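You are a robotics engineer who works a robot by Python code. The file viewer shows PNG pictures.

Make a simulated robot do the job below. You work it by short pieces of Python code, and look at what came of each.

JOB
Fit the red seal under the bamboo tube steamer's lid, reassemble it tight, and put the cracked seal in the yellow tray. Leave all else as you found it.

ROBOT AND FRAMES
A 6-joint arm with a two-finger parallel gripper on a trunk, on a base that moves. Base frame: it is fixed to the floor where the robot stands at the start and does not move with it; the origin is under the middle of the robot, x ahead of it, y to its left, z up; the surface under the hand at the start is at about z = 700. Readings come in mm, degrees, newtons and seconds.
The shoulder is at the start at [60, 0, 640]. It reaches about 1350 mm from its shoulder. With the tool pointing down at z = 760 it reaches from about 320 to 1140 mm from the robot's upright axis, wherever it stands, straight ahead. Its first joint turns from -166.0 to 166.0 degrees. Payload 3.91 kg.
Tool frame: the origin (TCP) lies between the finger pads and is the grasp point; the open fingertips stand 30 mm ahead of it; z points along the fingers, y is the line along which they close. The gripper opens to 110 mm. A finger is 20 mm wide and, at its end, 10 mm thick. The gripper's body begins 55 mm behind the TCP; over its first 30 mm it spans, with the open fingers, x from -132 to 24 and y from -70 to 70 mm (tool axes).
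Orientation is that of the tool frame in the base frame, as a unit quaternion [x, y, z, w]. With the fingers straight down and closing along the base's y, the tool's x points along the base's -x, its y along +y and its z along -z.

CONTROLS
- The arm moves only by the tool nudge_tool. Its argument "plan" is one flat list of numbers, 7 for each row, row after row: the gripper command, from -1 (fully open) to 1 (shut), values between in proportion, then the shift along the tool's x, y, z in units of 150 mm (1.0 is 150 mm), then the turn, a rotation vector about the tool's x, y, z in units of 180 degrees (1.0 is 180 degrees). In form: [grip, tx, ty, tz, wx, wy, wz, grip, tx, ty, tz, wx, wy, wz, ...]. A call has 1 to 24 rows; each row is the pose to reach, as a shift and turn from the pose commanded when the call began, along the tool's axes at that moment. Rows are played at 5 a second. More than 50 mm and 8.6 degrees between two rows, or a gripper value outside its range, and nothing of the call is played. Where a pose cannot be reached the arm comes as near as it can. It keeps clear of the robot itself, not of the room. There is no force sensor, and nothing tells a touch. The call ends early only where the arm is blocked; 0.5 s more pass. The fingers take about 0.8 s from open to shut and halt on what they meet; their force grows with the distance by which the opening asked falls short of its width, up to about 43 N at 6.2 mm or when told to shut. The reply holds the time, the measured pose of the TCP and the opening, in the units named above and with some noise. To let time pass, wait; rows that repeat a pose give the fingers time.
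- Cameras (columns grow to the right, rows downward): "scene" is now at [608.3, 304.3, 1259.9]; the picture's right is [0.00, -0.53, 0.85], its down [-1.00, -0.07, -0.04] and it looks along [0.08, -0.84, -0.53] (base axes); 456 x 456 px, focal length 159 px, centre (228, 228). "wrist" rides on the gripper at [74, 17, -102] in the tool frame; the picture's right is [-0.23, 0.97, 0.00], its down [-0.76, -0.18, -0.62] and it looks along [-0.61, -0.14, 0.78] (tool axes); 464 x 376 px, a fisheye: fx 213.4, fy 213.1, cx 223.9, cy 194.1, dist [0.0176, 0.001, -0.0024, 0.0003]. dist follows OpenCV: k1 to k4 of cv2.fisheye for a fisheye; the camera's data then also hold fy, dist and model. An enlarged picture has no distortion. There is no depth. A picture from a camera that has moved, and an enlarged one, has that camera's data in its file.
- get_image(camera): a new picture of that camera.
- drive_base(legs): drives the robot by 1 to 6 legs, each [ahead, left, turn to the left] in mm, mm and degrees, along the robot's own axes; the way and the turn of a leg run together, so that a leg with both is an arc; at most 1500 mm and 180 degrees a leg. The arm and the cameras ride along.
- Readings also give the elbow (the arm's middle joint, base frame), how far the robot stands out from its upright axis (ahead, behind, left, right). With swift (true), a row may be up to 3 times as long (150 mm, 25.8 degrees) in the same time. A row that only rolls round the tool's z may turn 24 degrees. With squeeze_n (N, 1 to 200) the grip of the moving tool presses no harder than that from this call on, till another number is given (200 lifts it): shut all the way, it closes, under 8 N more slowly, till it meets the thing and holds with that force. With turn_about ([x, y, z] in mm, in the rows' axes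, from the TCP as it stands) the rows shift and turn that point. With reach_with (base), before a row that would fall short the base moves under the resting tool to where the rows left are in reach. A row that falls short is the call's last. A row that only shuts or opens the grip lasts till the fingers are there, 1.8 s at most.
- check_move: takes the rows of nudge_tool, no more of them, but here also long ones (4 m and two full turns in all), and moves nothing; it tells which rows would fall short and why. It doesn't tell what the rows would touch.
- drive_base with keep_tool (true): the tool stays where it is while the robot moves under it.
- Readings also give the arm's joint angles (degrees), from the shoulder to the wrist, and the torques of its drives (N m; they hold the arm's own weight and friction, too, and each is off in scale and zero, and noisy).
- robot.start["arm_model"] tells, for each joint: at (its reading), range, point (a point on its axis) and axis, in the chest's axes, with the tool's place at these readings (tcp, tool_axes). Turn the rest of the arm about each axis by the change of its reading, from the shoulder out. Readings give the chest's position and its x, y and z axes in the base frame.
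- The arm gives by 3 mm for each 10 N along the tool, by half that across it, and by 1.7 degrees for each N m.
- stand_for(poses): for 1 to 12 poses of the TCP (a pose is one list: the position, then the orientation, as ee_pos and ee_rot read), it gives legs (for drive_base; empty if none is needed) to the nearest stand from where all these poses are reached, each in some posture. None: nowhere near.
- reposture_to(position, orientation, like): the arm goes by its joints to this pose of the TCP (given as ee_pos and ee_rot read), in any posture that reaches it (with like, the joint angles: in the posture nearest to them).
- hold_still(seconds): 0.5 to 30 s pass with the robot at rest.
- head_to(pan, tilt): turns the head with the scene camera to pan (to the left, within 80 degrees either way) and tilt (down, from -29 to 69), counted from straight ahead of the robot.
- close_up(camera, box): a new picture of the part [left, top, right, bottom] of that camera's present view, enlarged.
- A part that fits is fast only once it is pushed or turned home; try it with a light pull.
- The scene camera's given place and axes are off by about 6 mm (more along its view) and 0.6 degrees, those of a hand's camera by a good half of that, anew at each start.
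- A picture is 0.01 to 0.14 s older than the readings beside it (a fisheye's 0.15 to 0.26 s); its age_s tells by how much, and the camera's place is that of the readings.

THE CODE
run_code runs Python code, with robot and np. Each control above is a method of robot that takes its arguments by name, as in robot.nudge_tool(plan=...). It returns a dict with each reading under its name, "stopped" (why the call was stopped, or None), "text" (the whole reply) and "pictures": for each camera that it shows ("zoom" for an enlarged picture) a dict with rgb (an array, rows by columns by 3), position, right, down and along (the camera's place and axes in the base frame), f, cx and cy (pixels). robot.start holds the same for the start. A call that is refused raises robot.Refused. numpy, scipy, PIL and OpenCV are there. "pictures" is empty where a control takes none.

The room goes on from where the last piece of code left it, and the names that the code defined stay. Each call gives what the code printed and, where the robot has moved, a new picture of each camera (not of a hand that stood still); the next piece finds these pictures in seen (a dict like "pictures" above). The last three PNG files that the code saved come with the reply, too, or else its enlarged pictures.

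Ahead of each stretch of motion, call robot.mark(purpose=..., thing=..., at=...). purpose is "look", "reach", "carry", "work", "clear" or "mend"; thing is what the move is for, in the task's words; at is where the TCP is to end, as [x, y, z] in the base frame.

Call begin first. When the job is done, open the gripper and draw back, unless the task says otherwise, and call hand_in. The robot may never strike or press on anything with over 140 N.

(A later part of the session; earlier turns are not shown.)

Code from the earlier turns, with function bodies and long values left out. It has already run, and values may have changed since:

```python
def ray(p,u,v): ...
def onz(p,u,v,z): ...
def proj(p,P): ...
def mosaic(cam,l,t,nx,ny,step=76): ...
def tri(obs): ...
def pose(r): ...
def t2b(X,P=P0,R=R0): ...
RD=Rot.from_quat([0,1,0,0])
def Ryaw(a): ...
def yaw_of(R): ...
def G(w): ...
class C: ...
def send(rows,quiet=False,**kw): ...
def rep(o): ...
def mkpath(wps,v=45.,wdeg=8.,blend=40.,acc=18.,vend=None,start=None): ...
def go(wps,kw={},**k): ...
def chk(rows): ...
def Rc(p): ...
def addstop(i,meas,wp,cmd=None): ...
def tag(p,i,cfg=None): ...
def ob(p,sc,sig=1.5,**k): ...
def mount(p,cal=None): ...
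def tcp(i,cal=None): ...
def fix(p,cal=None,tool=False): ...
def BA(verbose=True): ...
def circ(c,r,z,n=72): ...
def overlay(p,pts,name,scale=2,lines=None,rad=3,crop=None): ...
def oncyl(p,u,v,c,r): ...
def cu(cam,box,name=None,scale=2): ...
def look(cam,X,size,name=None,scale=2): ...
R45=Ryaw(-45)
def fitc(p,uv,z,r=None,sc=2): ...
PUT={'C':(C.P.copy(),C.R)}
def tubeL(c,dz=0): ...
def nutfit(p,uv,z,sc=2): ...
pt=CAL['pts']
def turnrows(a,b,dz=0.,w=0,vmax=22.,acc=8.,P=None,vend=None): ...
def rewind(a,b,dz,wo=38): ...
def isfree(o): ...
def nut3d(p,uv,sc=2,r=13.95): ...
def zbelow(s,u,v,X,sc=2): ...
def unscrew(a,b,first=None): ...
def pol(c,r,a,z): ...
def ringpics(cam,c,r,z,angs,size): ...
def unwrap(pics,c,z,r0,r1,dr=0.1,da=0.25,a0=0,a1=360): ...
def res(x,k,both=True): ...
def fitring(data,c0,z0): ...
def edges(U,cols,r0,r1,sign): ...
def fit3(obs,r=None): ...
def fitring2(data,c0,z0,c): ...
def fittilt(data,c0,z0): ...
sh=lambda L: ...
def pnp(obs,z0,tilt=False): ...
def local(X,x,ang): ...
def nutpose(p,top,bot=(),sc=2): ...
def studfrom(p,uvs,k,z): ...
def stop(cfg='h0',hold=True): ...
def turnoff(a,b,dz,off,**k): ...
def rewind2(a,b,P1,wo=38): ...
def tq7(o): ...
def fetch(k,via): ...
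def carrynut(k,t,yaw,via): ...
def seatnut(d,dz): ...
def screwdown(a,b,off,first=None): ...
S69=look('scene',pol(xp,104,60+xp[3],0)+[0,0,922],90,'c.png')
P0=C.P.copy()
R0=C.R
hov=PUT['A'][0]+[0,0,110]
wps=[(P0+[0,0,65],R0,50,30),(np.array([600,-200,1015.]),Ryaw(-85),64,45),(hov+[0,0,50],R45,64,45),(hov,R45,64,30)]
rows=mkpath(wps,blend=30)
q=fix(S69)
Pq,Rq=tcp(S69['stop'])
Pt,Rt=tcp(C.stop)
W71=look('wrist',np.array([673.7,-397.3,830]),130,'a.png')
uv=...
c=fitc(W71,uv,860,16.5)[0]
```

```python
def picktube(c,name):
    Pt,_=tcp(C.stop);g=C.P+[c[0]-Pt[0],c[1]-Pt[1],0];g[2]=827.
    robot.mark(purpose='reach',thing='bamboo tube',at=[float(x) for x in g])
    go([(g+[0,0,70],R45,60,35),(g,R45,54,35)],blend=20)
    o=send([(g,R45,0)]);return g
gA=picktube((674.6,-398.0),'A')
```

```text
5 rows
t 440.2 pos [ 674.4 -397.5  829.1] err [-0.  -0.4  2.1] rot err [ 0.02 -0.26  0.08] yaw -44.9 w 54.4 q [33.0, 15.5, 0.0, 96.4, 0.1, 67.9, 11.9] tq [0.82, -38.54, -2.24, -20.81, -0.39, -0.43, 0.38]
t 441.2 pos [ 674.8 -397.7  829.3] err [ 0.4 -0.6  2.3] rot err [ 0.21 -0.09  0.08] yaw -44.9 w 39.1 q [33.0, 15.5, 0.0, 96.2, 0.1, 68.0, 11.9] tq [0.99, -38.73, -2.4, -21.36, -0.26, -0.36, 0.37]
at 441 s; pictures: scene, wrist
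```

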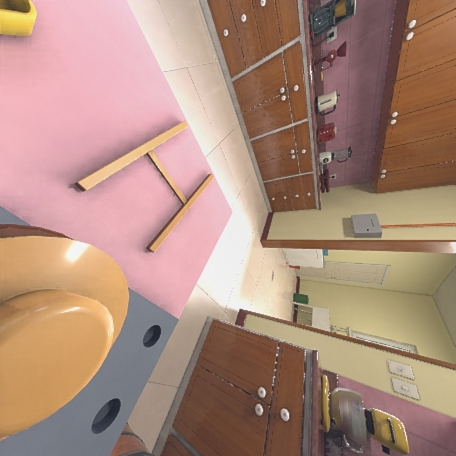

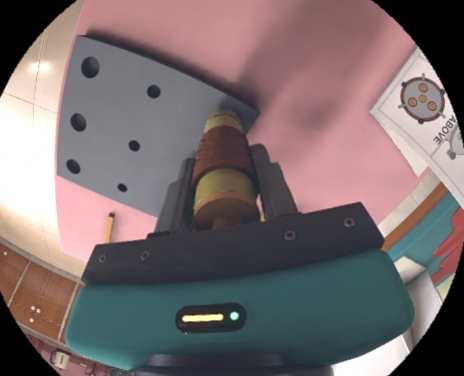

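```python
tA=np.array([620.5,44.5,1083.])
robot.mark(purpose='carry',thing='bamboo tube',at=[620.5,44.5,1039.])
wps=[(gA+[0,0,30],R45,0,15),(gA+[0,0,130],R45,0,40),(np.array([642,-170,1108.]),Ryaw(-20),0,45),(np.array([tA[0],tA[1],1112.]),RD,0,40),(tA,RD,0,20)]
rows=mkpath(wps,blend=45)
print([tuple(r[0].round(0)) for r in rows])
go(wps,blend=45)
stop();Pt,Rt=tcp(C.stop);print(Pt,C.last['joint torques'])
W72=look('wrist',Pt-[0,0,125],100,'a.png')
```

```text
[(np.float64(674.0), np.float64(-397.0), np.float64(840.0)), (np.float64(674.0), np.float64(-397.0), np.float64(854.0)), (np.float64(674.0), np.float64(-397.0), np.float64(874.0)), (np.float64(674.0), np.float64(-397.0), np.float64(909.0)), (np.float64(673.0), np.float64(-391.0), np.float64(946.0)), (np.float64(670.0), np.float64(-365.0), np.float64(978.0)), (np.float64(665.0), np.float64(-330.0), np.float64(1001.0)), (np.float64(660.0), np.float64(-295.0), np.float64(1025.0)), (np.float64(655.0), np.float64(-260.0), np.float64(1048.0)), (np.float64(650.0), np.float64(-224.0), np.float64(1072.0)), (np.float64(645.0), np.float64(-188.0), np.float64(1094.0)), (np.float64(640.0), np.float64(-150.0), np.float64(1106.0)), (np.float64(636.0), np.float64(-113.0), np.float64(1109.0)), (np.float64(632.0), np.float64(-75.0), np.float64(1110.0)), (np.float64(629.0), np.float64(-37.0), np.float64(1110.0)), (np.float64(625.0), np.float64(1.0), np.float64(1111.0)), (np.float64(622.0), np.float64(33.0), np.float64(1112.0)), (np.float64(620.0), np.float64(44.0), np.float64(1097.0)), (np.float64(620.0), np.float64(44.0), np.float64(1083.0))]
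19 rows
t 446.3 pos [ 620.8   44.1 1084.9] err [ 0.3 -0.4  1.9] rot err [-0.11 -0.11  0.11] yaw 0.1 w 39.1 q [-4.5, -3.2, 0.0, 92.1, 0.0, 91.0, 4.4] tq [0.86, -21.01, -2.24, -21.6, -0.23, -0.43, 0.33]
[ 620.88709579   44.32926534 1084.56682627] [0.86, -20.38, -2.46, -21.96, -0.29, -0.34, 0.38]
at 447 s; pictures: scene, wrist, a.png
```

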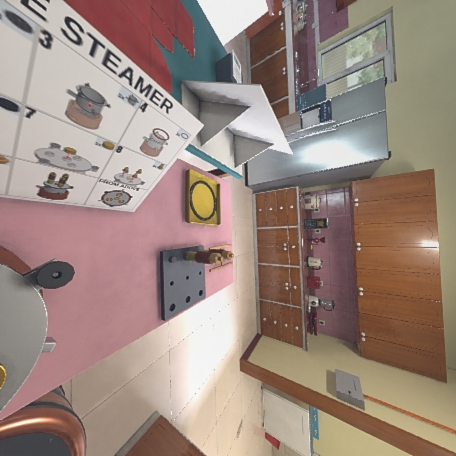

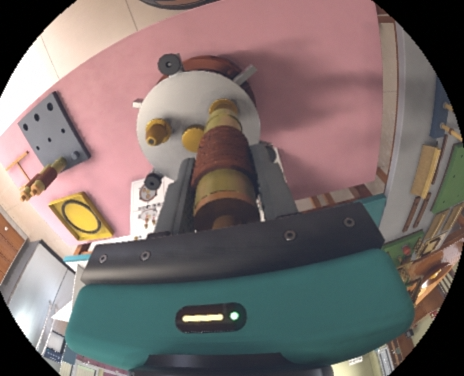

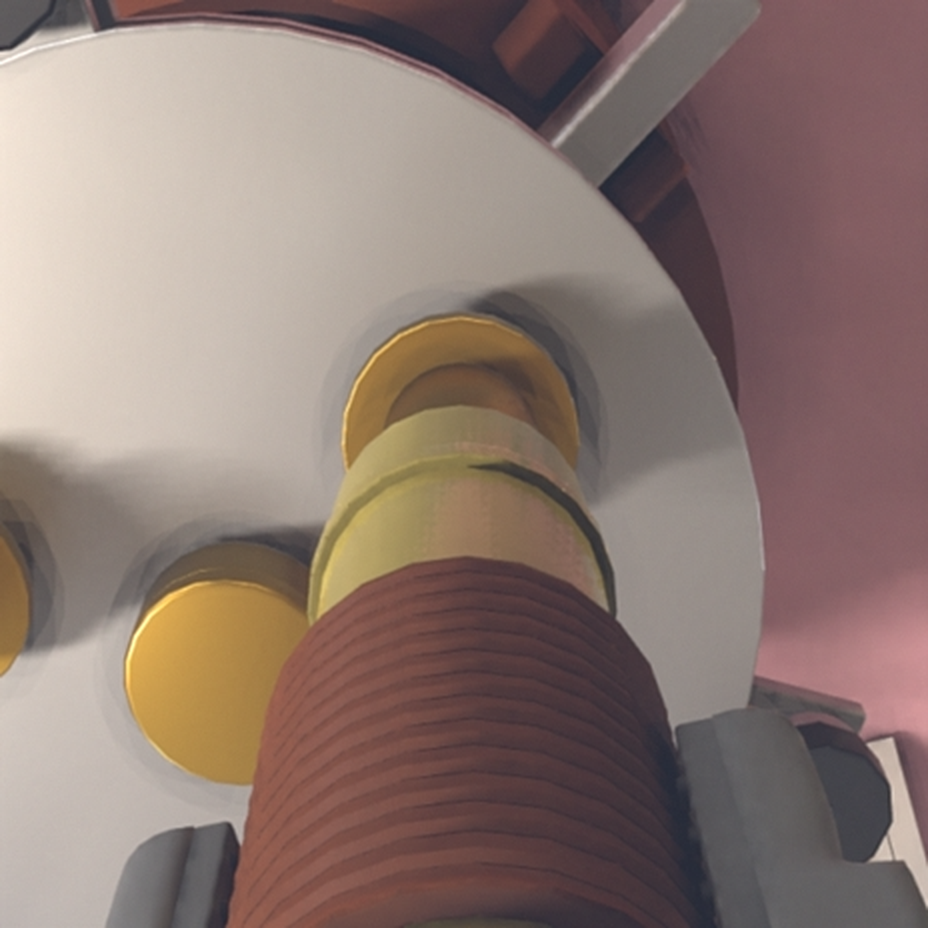

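```python
fl=[(346,466),(343,425),(358,378),(390,340),(425,321),(461,315),(497,321),(535,343),(563,380),(578,425),(578,462)]
for z in (926,928,930): print('flange',z,fitc(W72,fl,z))
ft=[(345,478),(362,450),(390,426),(425,411),(462,405),(500,411),(535,428),(562,452),(578,478)]
zf=Pt[2]-113
print('foot',zf,fitc(W72,ft,zf,16.5),fitc(W72,ft,zf))
cap=[(125,665),(135,630),(165,598),(205,582),(245,582),(285,596),(130,705),(160,752),(200,777),(245,785)]
print('cap',fitc(W72,cap,932.3))
W72b=look('wrist',np.array([624.2,-47.5,945]),60,'b.png')
```

```text
flange 926 (array([623.06,  43.58,  17.77]), np.float64(0.24))
flange 928 (array([622.48,  43.72,  17.63]), np.float64(0.24))
flange 930 (array([621.89,  43.86,  17.49]), np.float64(0.24))
foot 971.5668262662982 (array([621.35,  44.18]), np.float64(0.12)) (array([621.58,  44.12,  16.69]), np.float64(0.09))
cap (array([ 6.500e+02, -1.000e-01,  1.751e+01]), np.float64(0.08))
at 447 s; pictures: b.png
```

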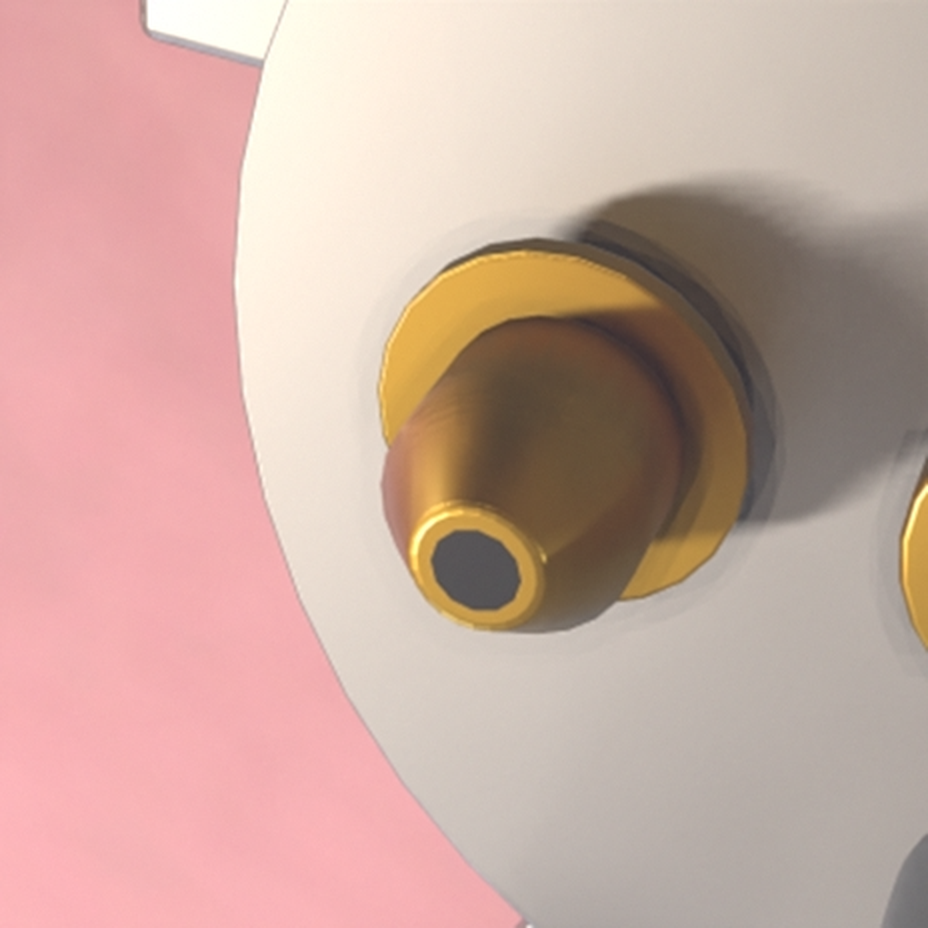

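```python
flc=[(380,392),(388,345),(420,298),(465,262),(530,250),(600,264),(670,305),(725,375),(748,450),(738,520),(705,567),(660,592)]
for z in (926,928,930): print('flangeC',z,fitc(W72b,flc,z))
for z in (956,957.7,960): print(onz(W72b,476/2,569/2,z))
```

```text
flangeC 926 (array([626.31, -46.06,  17.87]), np.float64(0.29))
flangeC 928 (array([625.7 , -45.23,  17.73]), np.float64(0.29))
flangeC 930 (array([625.09, -44.4 ,  17.6 ]), np.float64(0.29))
[626.91141026 -46.90435523 956.        ]
[626.31953978 -46.09975982 957.7       ]
[625.51877383 -45.01118955 960.        ]
at 447 s; pictures: none, as the robot has not moved
```

```python
g=C.P+[1.2,-0.5,0]
robot.mark(purpose='work',thing='bamboo tube',at=[float(g[0]),float(g[1]),1039.])
rows=[(np.array([g[0],g[1],z]),RD,0) for z in (1078,1069,1060,1052,1045,1040,1037,1034.5)]
o=send(rows)
stop();Pt,Rt=tcp(C.stop);print(Pt,C.last['joint torques'])
W73=look('wrist',Pt-[0,0,100],100,'a.png')
```

```text
t 448.6 pos [ 621.1   42.4 1041.1] err [-0.6 -1.6  6.6] rot err [ 0.34 -0.23  0.11] yaw 0.1 w 39.1 q [-4.2, -3.5, 0.0, 97.0, 0.3, 86.1, 4.1] tq [2.42, -15.23, -3.1, -17.37, -0.8, -0.2, 0.27]
[ 621.56052395   42.44242323 1041.54633043] [1.85, -15.35, -2.62, -17.03, -0.9, -0.24, 0.43]
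at 449 s; pictures: scene, wrist, a.png
```

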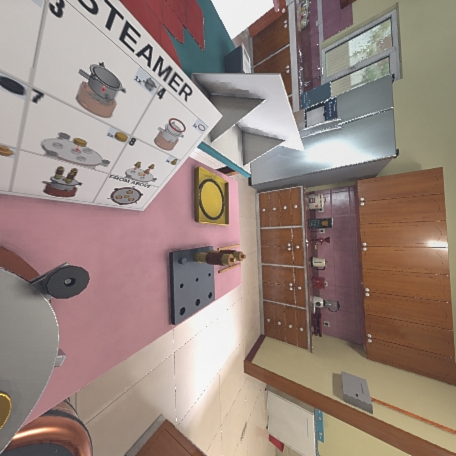

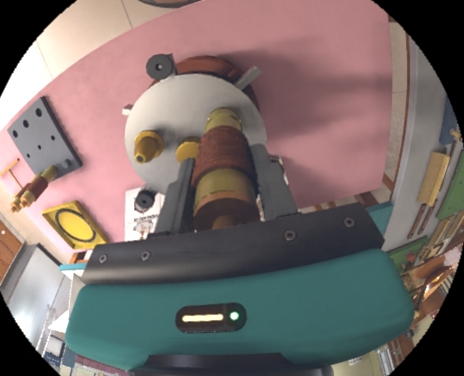

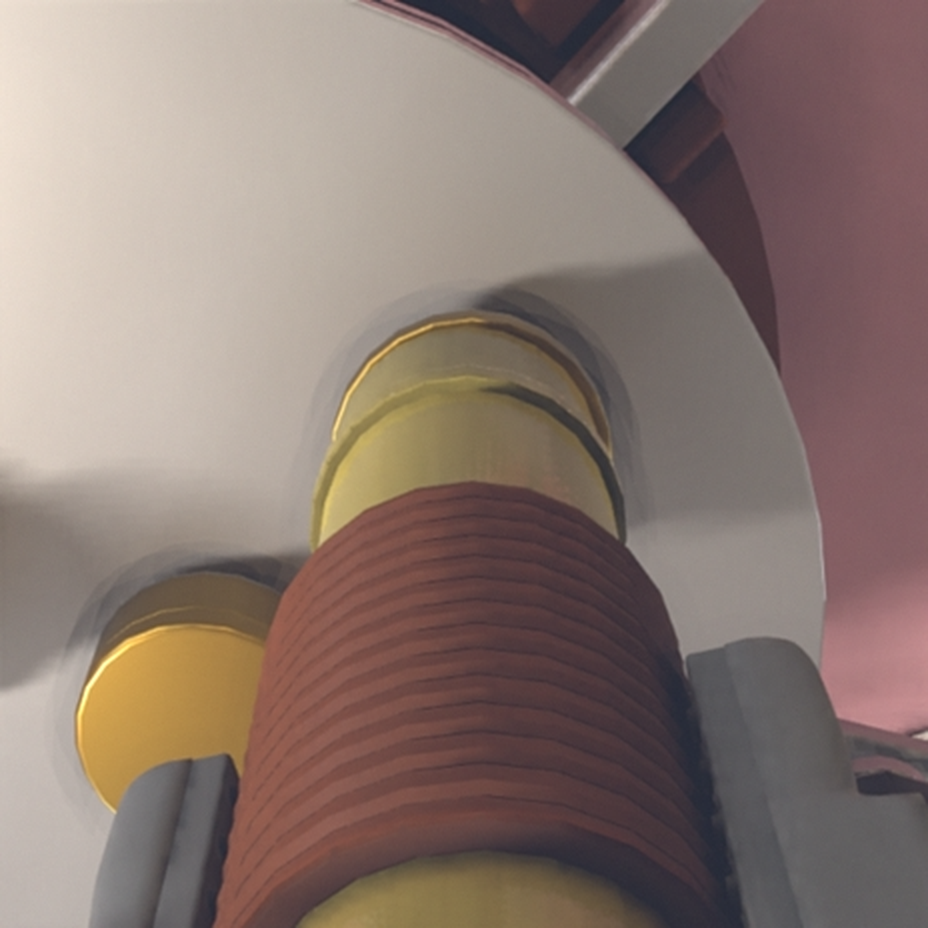

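```python
P0=C.P.copy();P0[2]=1038.5
robot.mark(purpose='clear',thing='bamboo tube',at=[float(P0[0]),float(P0[1]),1140.])
send([(P0,RD,0),(P0,RD,56)],quiet=True)
hov=PUT['B'][0]+[0.6,-1.6,110]
robot.mark(purpose='reach',thing='bamboo tube',at=[float(x) for x in PUT['B'][0]])
wps=[(P0+[0,0,115],RD,62,35),(np.array([642,-150,1135.]),Ryaw(-15),64,45),(hov+[0,0,60],R45,64,45),(hov,R45,64,30)]
rows=mkpath(wps,blend=28)
print([r[0].round(0).tolist() for r in rows])
go(wps,blend=28)
stop();Pt,Rt=tcp(C.stop);print(Pt)
W74=look('wrist',np.array([678,-466.9,830]),130,'a.png')
```

```text
[[622.0, 44.0, 1055.0], [622.0, 44.0, 1086.0], [622.0, 44.0, 1120.0], [623.0, 32.0, 1149.0], [627.0, -8.0, 1149.0], [632.0, -51.0, 1144.0], [636.0, -93.0, 1140.0], [640.0, -135.0, 1136.0], [645.0, -176.0, 1124.0], [649.0, -215.0, 1106.0], [654.0, -254.0, 1089.0], [658.0, -293.0, 1072.0], [663.0, -332.0, 1055.0], [667.0, -371.0, 1038.0], [671.0, -410.0, 1021.0], [676.0, -448.0, 1004.0], [678.0, -465.0, 979.0], [678.0, -466.0, 952.0], [678.0, -466.0, 937.0]]
19 rows
t 454.9 pos [ 678.1 -466.3  938.8] err [ 0.4 -0.4  2.1] rot err [ 0.17 -0.19 -0.03] yaw -45.0 w 64.2 q [37.2, 17.5, 0.0, 81.9, 0.2, 80.3, 7.8] tq [1.19, -40.94, -2.63, -21.92, -0.29, -0.34, 0.3]
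[ 678.35303141 -466.33871609  938.4544455 ]
at 455 s; pictures: scene, wrist, a.png
```

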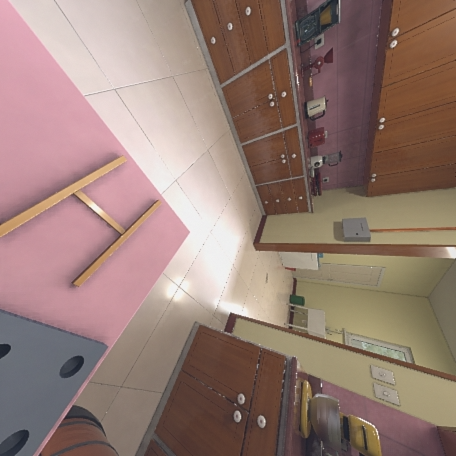

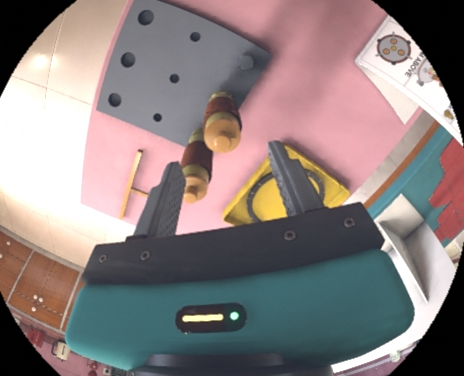

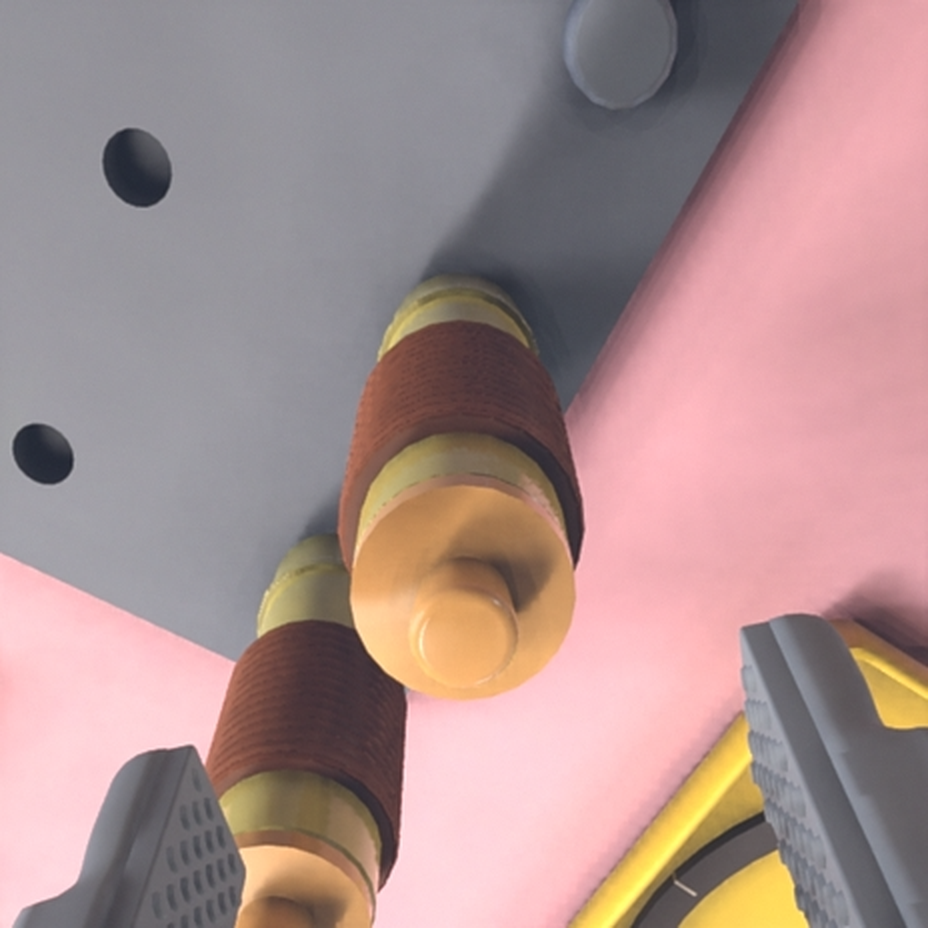

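```python
uv=[(351,590),(360,545),(385,510),(425,489),(465,485),(510,497),(552,532),(575,590),(563,648),(525,686),(475,699),(415,687),(368,645)]
c=fitc(W74,uv,860.7,16.5)[0];print(c,onz(W74,463/2,638/2,874.5))
assert np.linalg.norm(c-Pt[:2])<4
gB=picktube(c,'B')
assert 37<C.last['width']<41
tB=np.array([701.3,2.2,1083.])
robot.mark(purpose='carry',thing='bamboo tube',at=[701.3,2.2,1039.])
wps=[(gB+[0,0,30],R45,0,15),(gB+[0,0,130],R45,0,40),(np.array([693,-190,1108.]),Ryaw(-18),0,45),(np.array([tB[0],tB[1],1112.]),RD,0,40),(tB,RD,0,20)]
go(wps,blend=45)
stop();Pt,Rt=tcp(C.stop);print(Pt,C.last['joint torques'])
W75=look('wrist',Pt-[0,0,125],100,'a.png')
```

```text
[ 678.32 -468.01] [ 678.266588   -467.90898869  874.5       ]
5 rows
t 457.0 pos [ 678.7 -469.5  830.5] err [ 1.1 -1.9  3.5] rot err [ 0.21 -0.09 -0.03] yaw -45.0 w 54.5 q [37.3, 19.6, 0.0, 90.4, 0.2, 69.7, 7.6] tq [0.53, -42.62, -2.51, -21.22, -0.36, -0.41, 0.38]
t 458.0 pos [ 678.4 -469.2  830.7] err [ 0.8 -1.6  3.7] rot err [0.15 0.06 0.08] yaw -44.9 w 39.2 q [37.3, 19.6, 0.0, 90.4, 0.2, 69.9, 7.6] tq [0.2, -42.88, -2.55, -20.94, -0.24, -0.29, 0.4]
19 rows
t 463.2 pos [7.0110e+02 5.0000e-01 1.0857e+03] err [-0.2 -1.7  2.7] rot err [ 0.11  0.   -0.11] yaw -0.1 w 39.2 q [0.0, 4.3, 0.0, 83.6, 0.2, 91.8, 0.1] tq [0.29, -27.53, -2.39, -21.83, -0.35, -0.48, 0.41]
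[ 701.07596226    1.13885949 1085.29547956] [0.04, -28.59, -2.4, -21.52, -0.25, -0.39, 0.37]
at 464 s; pictures: scene, wrist, a.png
```

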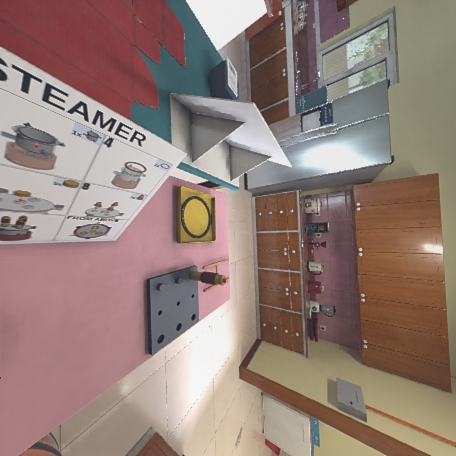

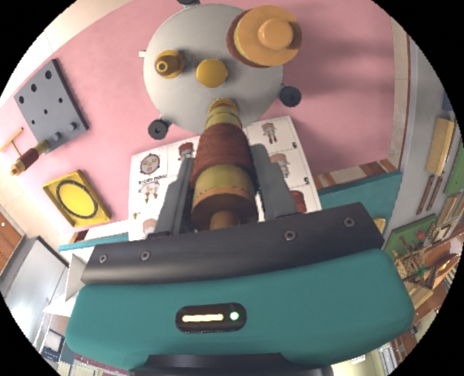

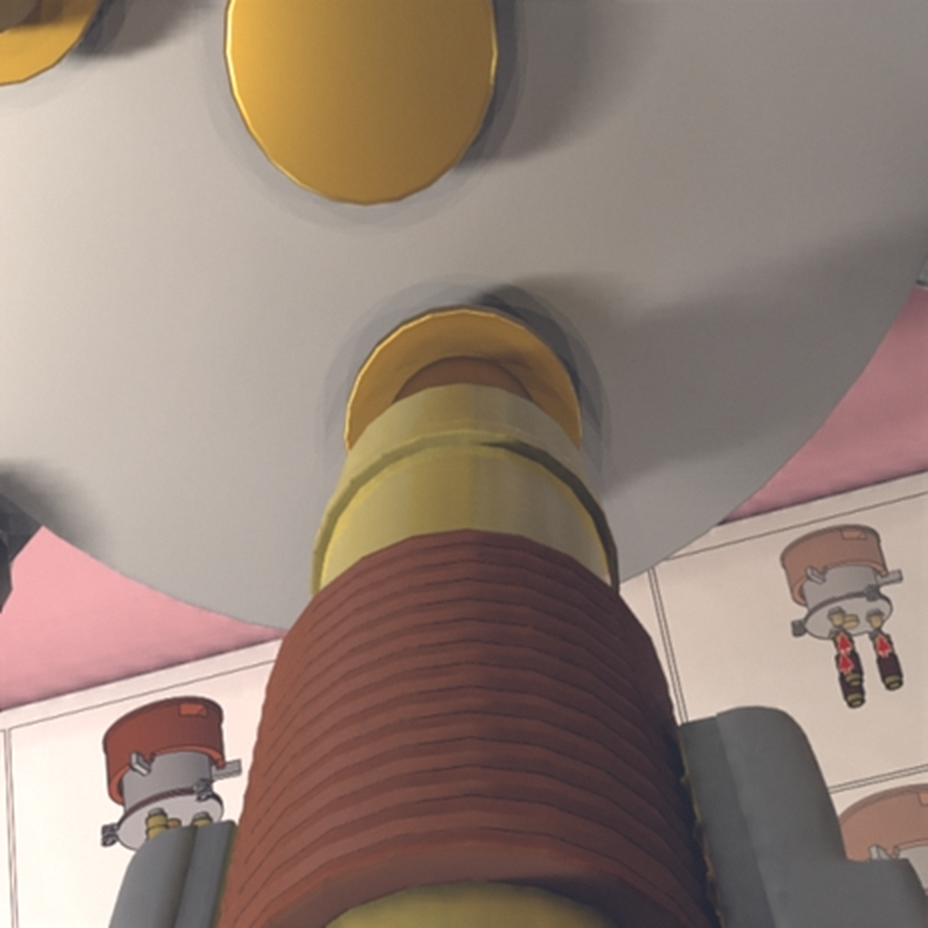

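```python
fl=[(347,445),(347,410),(362,368),(395,331),(430,313),(465,307),(500,314),(538,335),(565,370),(581,415),(581,445)]
for z in (927,928,929): print('flange',z,fitc(W75,fl,z))
ft=[(349,452),(368,425),(395,402),(430,388),(465,384),(500,389),(535,405),(562,428),(582,455)]
for dzz in (113,114.4):
    zf=Pt[2]-dzz
    print('foot',zf,fitc(W75,ft,zf,16.5),fitc(W75,ft,zf))
cap=[(228,5),(224,45),(232,95),(262,155),(305,190),(365,204),(425,186),(465,155),(492,100),(498,50),(493,5)]
print('cap',fitc(W75,cap,932.3))
```

```text
flange 927 (array([701.92,   1.24,  17.66]), np.float64(0.17))
flange 928 (array([701.63,   1.31,  17.59]), np.float64(0.17))
flange 929 (array([701.34,   1.37,  17.52]), np.float64(0.17))
foot 972.2954795570004 (array([698.91,   1.94]), np.float64(0.24)) (array([699.37,   1.82,  16.89]), np.float64(0.12))
foot 970.8954795570004 (array([699.25,   1.86]), np.float64(0.28)) (array([699.84,   1.71,  17.  ]), np.float64(0.12))
cap (array([ 6.5081e+02, -3.6000e-01,  1.7670e+01]), np.float64(0.36))
at 464 s; pictures: none, as the robot has not moved
```

```python
g=C.P+[2.2,-0.6,0]
robot.mark(purpose='work',thing='bamboo tube',at=[float(g[0]),float(g[1]),1039.])
rows=[(np.array([g[0],g[1],z]),RD,0) for z in (1078,1069,1060,1052,1045,1040.5,1037.5,1035.)]
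o=send(rows)
stop();Pt,Rt=tcp(C.stop);print(Pt,C.last['joint torques'])
W76=look('wrist',Pt-[0,0,100],100,'a.png')
```

```text
t 465.6 pos [7.0340e+02 7.0000e-01 1.0421e+03] err [-0.1 -0.9  7.1] rot err [ 0.11 -0.11  0.  ] yaw -0.0 w 39.2 q [0.0, 4.2, 0.0, 88.3, 0.2, 87.0, 0.0] tq [0.61, -23.04, -2.57, -17.31, -0.24, -0.31, 0.26]
[7.03556234e+02 8.14309262e-01 1.04175796e+03] [0.83, -22.53, -2.42, -17.36, -0.26, -0.32, 0.42]
at 466 s; pictures: scene, wrist, a.png
```

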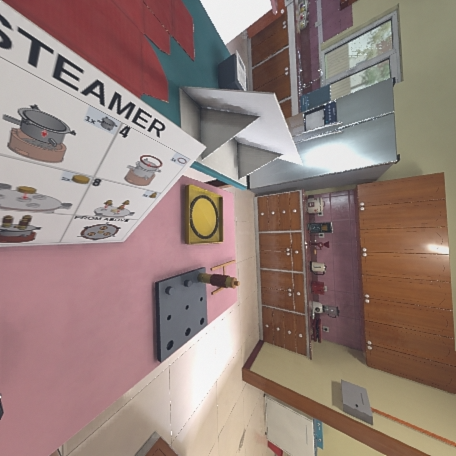

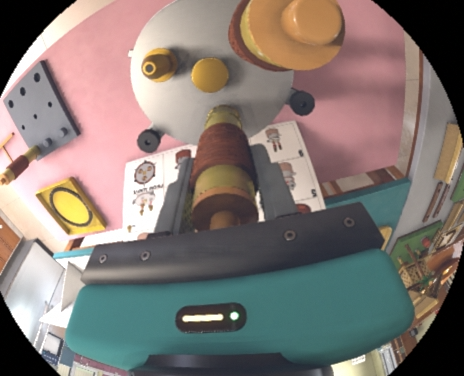

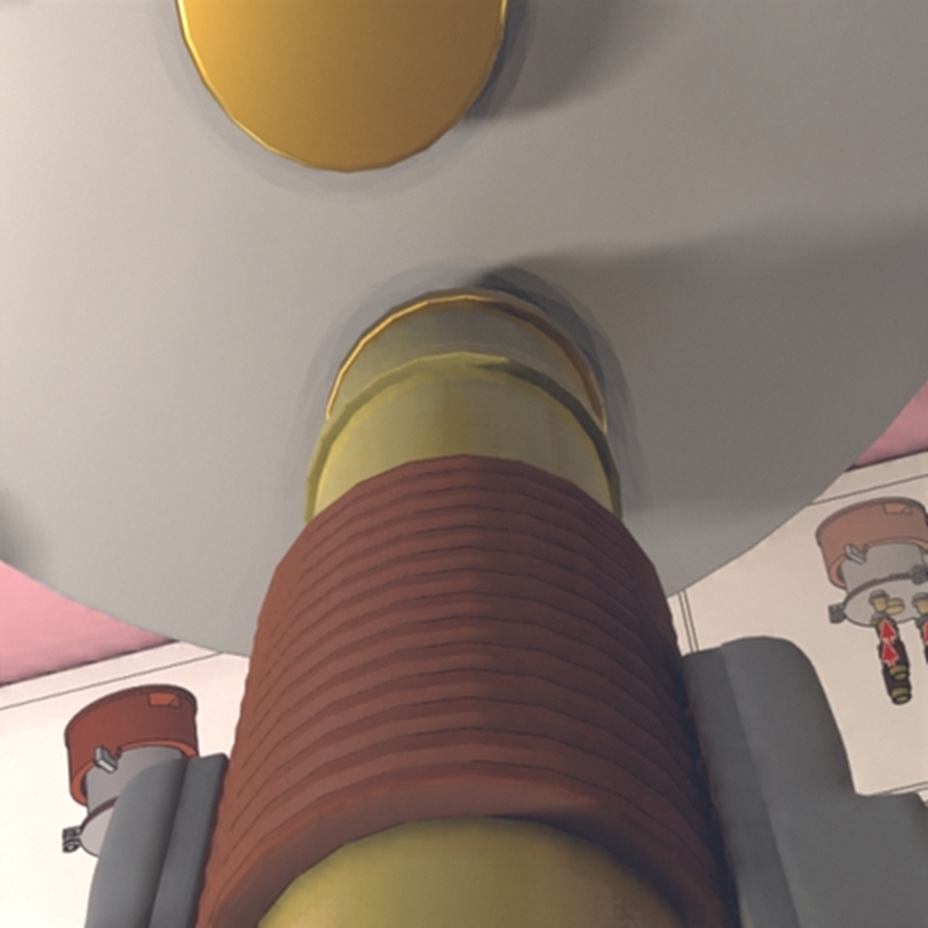

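```python
P0=C.P.copy();P0[2]=1039
robot.mark(purpose='clear',thing='bamboo tube',at=[float(P0[0]),float(P0[1]),1140.])
send([(P0,RD,0),(P0,RD,56)],quiet=True)
hov=np.array([682.3,-535.8,937.])
robot.mark(purpose='reach',thing='bamboo tube',at=[682.3,-535.8,827.])
wps=[(P0+[0,0,115],RD,62,35),(np.array([697,-170,1135.]),Ryaw(-14),64,45),(hov+[0,0,60],R45,64,45),(hov,R45,64,30)]
rows=mkpath(wps,blend=28)
print([r[0].round(0).tolist() for r in rows])
go(wps,blend=28)
stop();Pt,Rt=tcp(C.stop);print(Pt)
W77=look('wrist',np.array([682.3,-536.2,830]),130,'a.png')
```

```text
[[704.0, 2.0, 1056.0], [704.0, 2.0, 1089.0], [704.0, 2.0, 1123.0], [703.0, -14.0, 1150.0], [701.0, -56.0, 1148.0], [700.0, -100.0, 1143.0], [698.0, -144.0, 1138.0], [696.0, -187.0, 1129.0], [695.0, -228.0, 1113.0], [693.0, -269.0, 1098.0], [691.0, -310.0, 1082.0], [690.0, -351.0, 1067.0], [688.0, -392.0, 1051.0], [686.0, -433.0, 1036.0], [685.0, -474.0, 1020.0], [683.0, -514.0, 1005.0], [682.0, -534.0, 981.0], [682.0, -536.0, 953.0], [682.0, -536.0, 937.0]]
19 rows
t 471.6 pos [ 681.7 -539.9  940.7] err [-0.6 -4.1  3.7] rot err [0.15 0.06 0.23] yaw -44.8 w 64.3 q [41.0, 22.5, 0.0, 74.4, 0.0, 82.9, 3.8] tq [0.87, -46.32, -2.44, -21.77, -0.35, -0.34, 0.49]
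[ 681.56592462 -539.31354785  940.47268487]
at 472 s; pictures: scene, wrist, a.png
```

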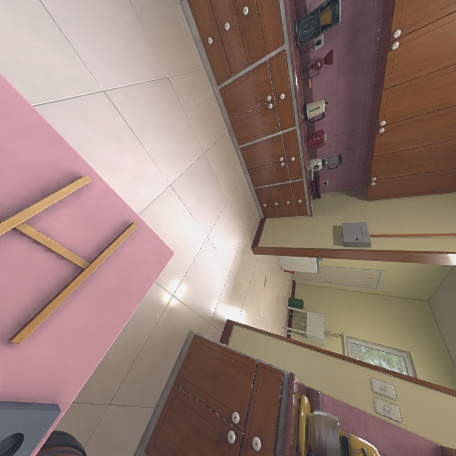

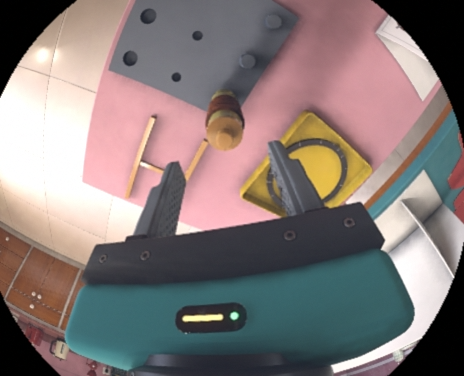

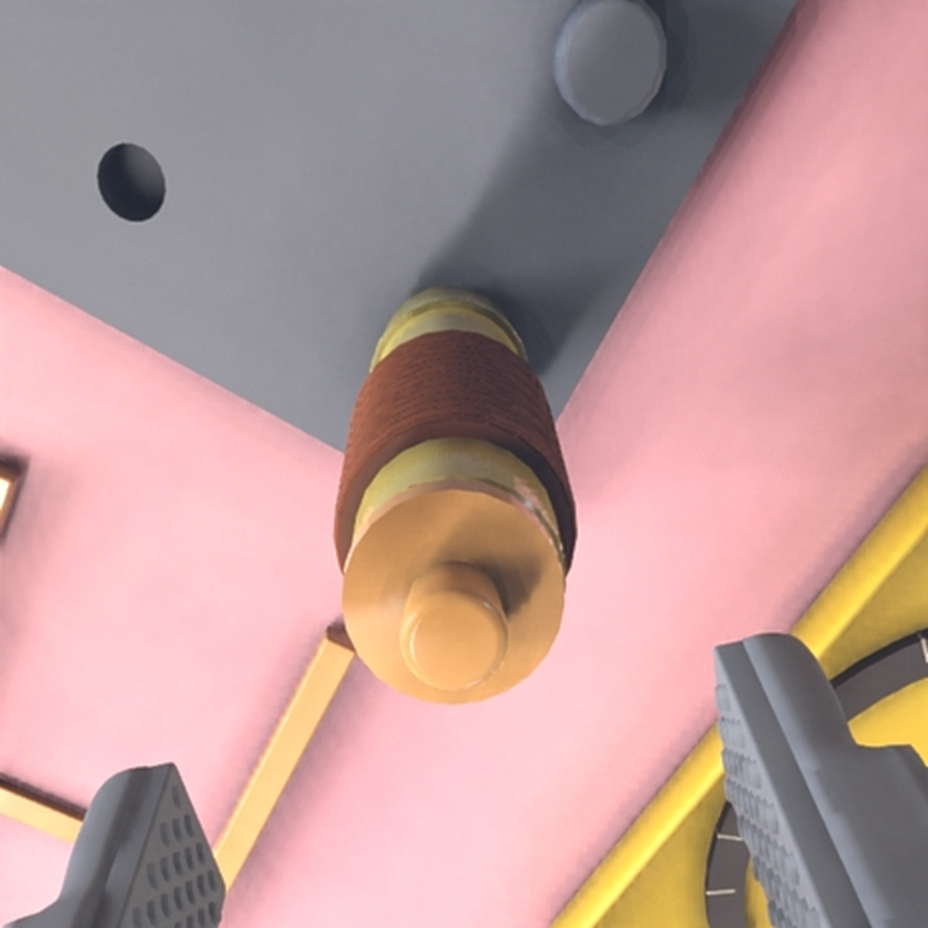

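```python
uv=[(343,595),(352,550),(378,514),(415,494),(455,489),(500,501),(542,536),(565,592),(554,650),(517,689),(465,703),(405,690),(360,648)]
c=fitc(W77,uv,861.5,16.5)[0];print(c,onz(W77,454/2,641/2,875.5))
assert np.linalg.norm(c-Pt[:2])<5
gC=picktube(c,'C')
assert 37<C.last['width']<41
tC=np.array([625.7,-45.5,1083.])
robot.mark(purpose='carry',thing='bamboo tube',at=[625.7,-45.5,1039.])
wps=[(gC+[0,0,30],R45,0,15),(gC+[0,0,130],R45,0,40),(np.array([645,-230,1108.]),Ryaw(-16),0,45),(np.array([tC[0],tC[1],1112.]),RD,0,35),(tC,RD,0,20)]
go(wps,blend=45)
stop();Pt,Rt=tcp(C.stop);print(Pt,C.last['joint torques'])
W78=look('wrist',Pt-[0,0,125],100,'a.png')
```

```text
[ 682.15 -537.84] [ 681.96932875 -537.79441326  875.5       ]
5 rows
t 473.9 pos [ 684.  -536.4  830.2] err [ 1.1 -2.1  3.2] rot err [-0.04 -0.11  0.18] yaw -44.8 w 54.0 q [40.7, 23.8, 0.0, 84.0, 0.0, 71.8, 4.1] tq [1.0, -45.81, -2.96, -21.26, -0.37, -0.39, 0.31]
t 474.9 pos [ 683.1 -536.6  830.5] err [ 0.2 -2.3  3.5] rot err [-0.12  0.3   0.18] yaw -44.8 w 39.1 q [40.6, 23.9, 0.0, 83.9, -0.3, 72.1, 4.3] tq [-1.91, -47.47, -2.34, -21.6, 0.44, -0.43, 0.35]
20 rows
t 480.2 pos [ 625.1  -46.2 1084.6] err [-0.6 -0.7  1.6] rot err [-0.11  0.   -0.11] yaw -0.1 w 39.2 q [4.6, -2.8, 0.0, 91.6, -0.2, 91.1, -4.5] tq [1.32, -20.87, -2.41, -21.62, -0.26, -0.55, 0.39]
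[ 625.08657512  -45.92282569 1085.0785499 ] [0.6, -21.14, -2.4, -21.75, -0.31, -0.33, 0.33]
at 481 s; pictures: scene, wrist, a.png
```

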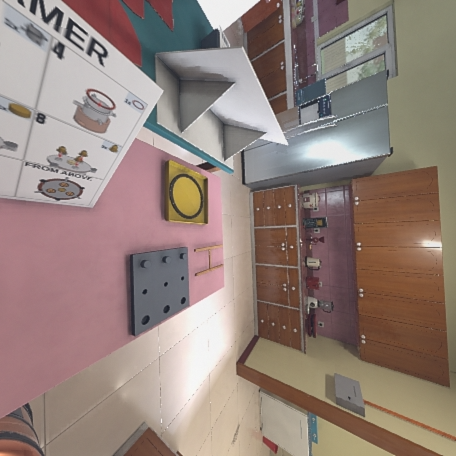

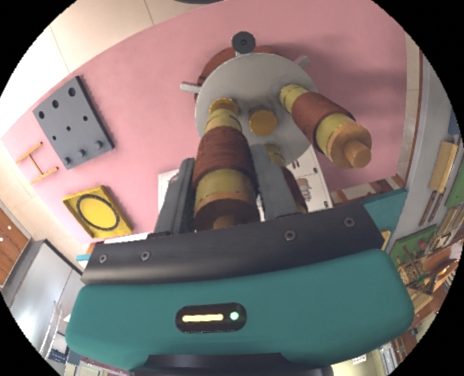

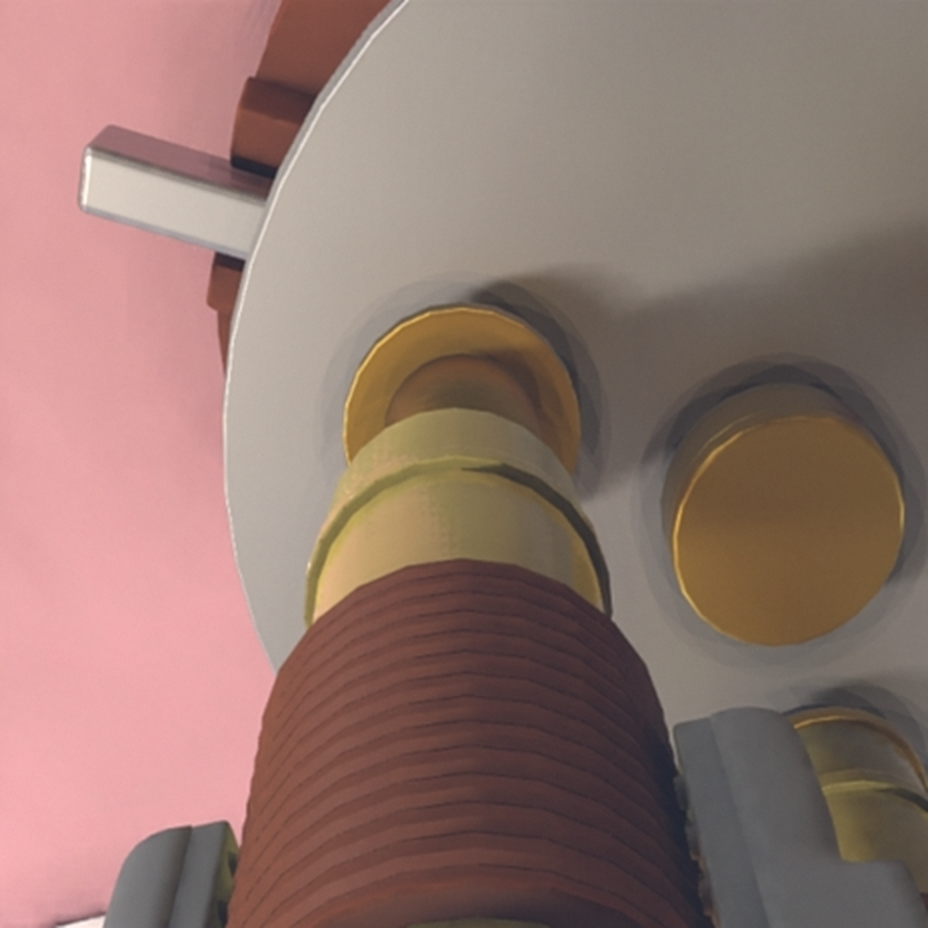

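```python
fl=[(348,458),(344,415),(358,370),(390,332),(425,312),(463,306),(498,312),(537,334),(565,370),(580,415),(578,458)]
for z in (927,928,929): print('flange',z,fitc(W78,fl,z))
ft=[(342,480),(358,452),(386,429),(420,413),(455,408),(495,414),(530,431),(558,457),(574,482)]
for dzz in (113,114.2):
    zf=Pt[2]-dzz
    print('foot',zf,fitc(W78,ft,zf,16.6),fitc(W78,ft,zf))
cap=[(673,545),(685,490),(725,440),(790,416),(850,425),(890,465),(903,520),(885,585),(840,628),(775,646),(715,630),(683,590)]
print('cap',fitc(W78,cap,932.3))
```

```text
flange 927 (array([626.25, -46.34,  17.78]), np.float64(0.14))
flange 928 (array([625.96, -46.27,  17.71]), np.float64(0.14))
flange 929 (array([625.67, -46.2 ,  17.64]), np.float64(0.13))
foot 972.0785498987011 (array([626.19, -46.86]), np.float64(0.14)) (array([626.23, -46.87,  16.63]), np.float64(0.14))
foot 970.8785498987011 (array([626.5 , -46.93]), np.float64(0.16)) (array([626.65, -46.97,  16.73]), np.float64(0.14))
cap (array([650.6 ,  -1.03,  17.64]), np.float64(0.27))
at 481 s; pictures: none, as the robot has not moved
```

```python
g=C.P+[-0.3,0.6,0]
robot.mark(purpose='work',thing='bamboo tube',at=[float(g[0]),float(g[1]),1039.])
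rows=[(np.array([g[0],g[1],z]),RD,0) for z in (1078,1069,1060,1052,1045,1040.5,1037.5,1035.)]
o=send(rows)
stop();Pt,Rt=tcp(C.stop);print(Pt,C.last['joint torques'])
W79=look('wrist',Pt-[0,0,100],100,'a.png')
```

```text
t 482.5 pos [ 624.6  -45.8 1040.7] err [-0.8 -0.9  5.7] rot err [ 0.   -0.11 -0.11] yaw -0.1 w 39.2 q [4.6, -3.1, 0.0, 96.5, -0.1, 86.3, -4.5] tq [1.13, -16.97, -2.56, -17.19, -0.43, -0.4, 0.34]
[ 625.46818369  -45.81022946 1040.57699817] [0.88, -15.66, -2.07, -17.79, -0.37, -0.46, 0.28]
at 483 s; pictures: scene, wrist, a.png
```

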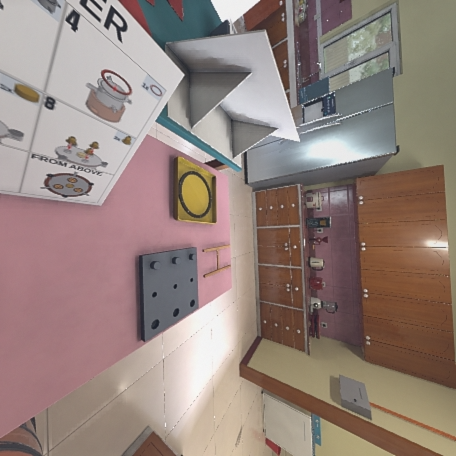

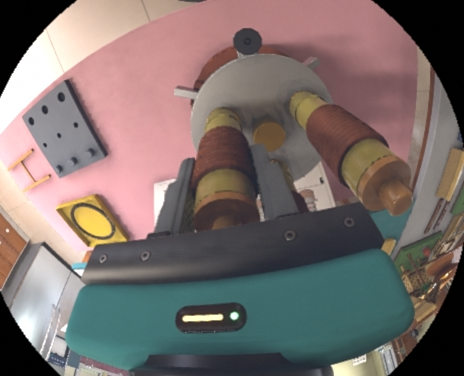

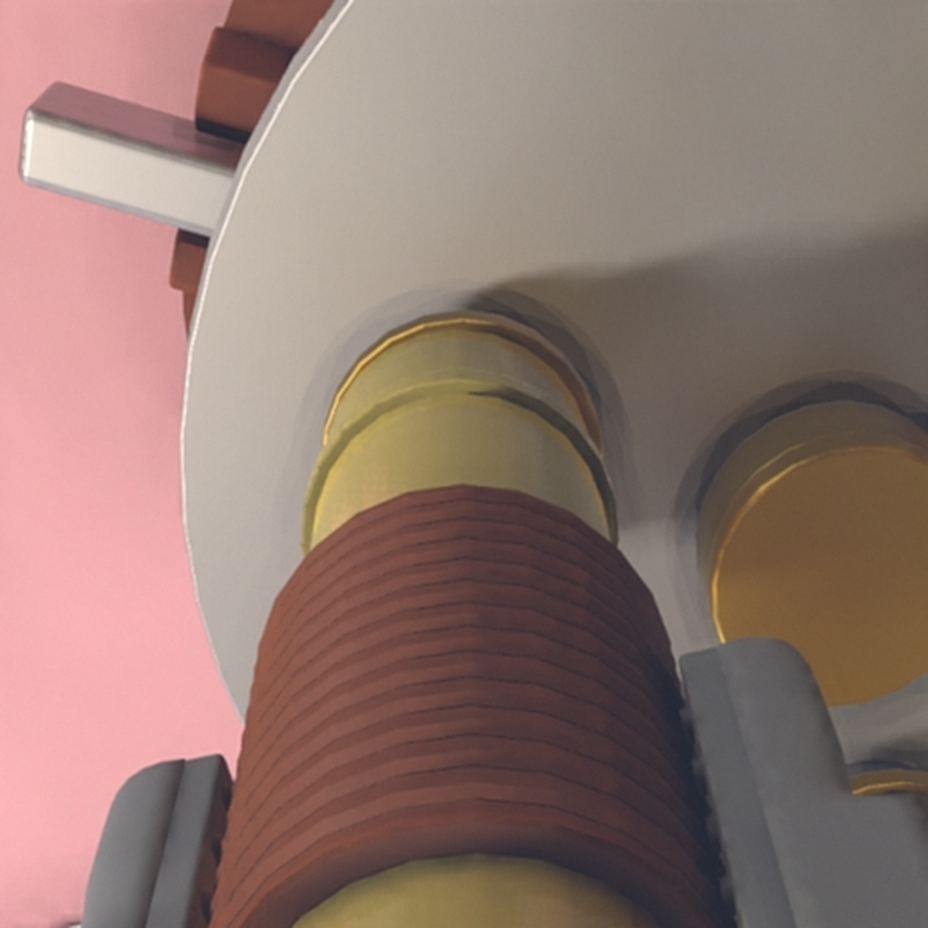

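```python
P0=C.P.copy();P0[2]=1038.5
end=np.array([500.,240.,1150.])
robot.mark(purpose='clear',thing='bamboo tube steamer',at=[float(x) for x in end])
send([(P0,RD,0),(P0,RD,56)],quiet=True)
go([(P0+[0,0,120],RD,62,35),(end,RD,110,45)],blend=28)
stop();Pt,Rt=tcp(C.stop);print(Pt)
S80=look('scene',np.array([648,-2,950]),170,'a.png')
W80=look('wrist',np.array([648,-2,950]),170,'b.png')
S80b=look('scene',np.array([780,-480,710]),80,'c.png')
```

```text
12 rows
t 486.6 pos [ 499.4  238.9 1153.7] err [-0.6 -1.1  3.7] rot err [-0.11 -0.23 -0.34] yaw -0.3 w 107.8 q [-28.6, -8.1, 0.0, 89.5, -0.2, 98.2, 28.7] tq [1.3, -15.16, -2.67, -21.13, -0.32, -0.46, 0.43]
[ 499.70087276  239.27343021 1153.71802789]
at 487 s; pictures: scene, wrist, a.png, b.png, c.png
```

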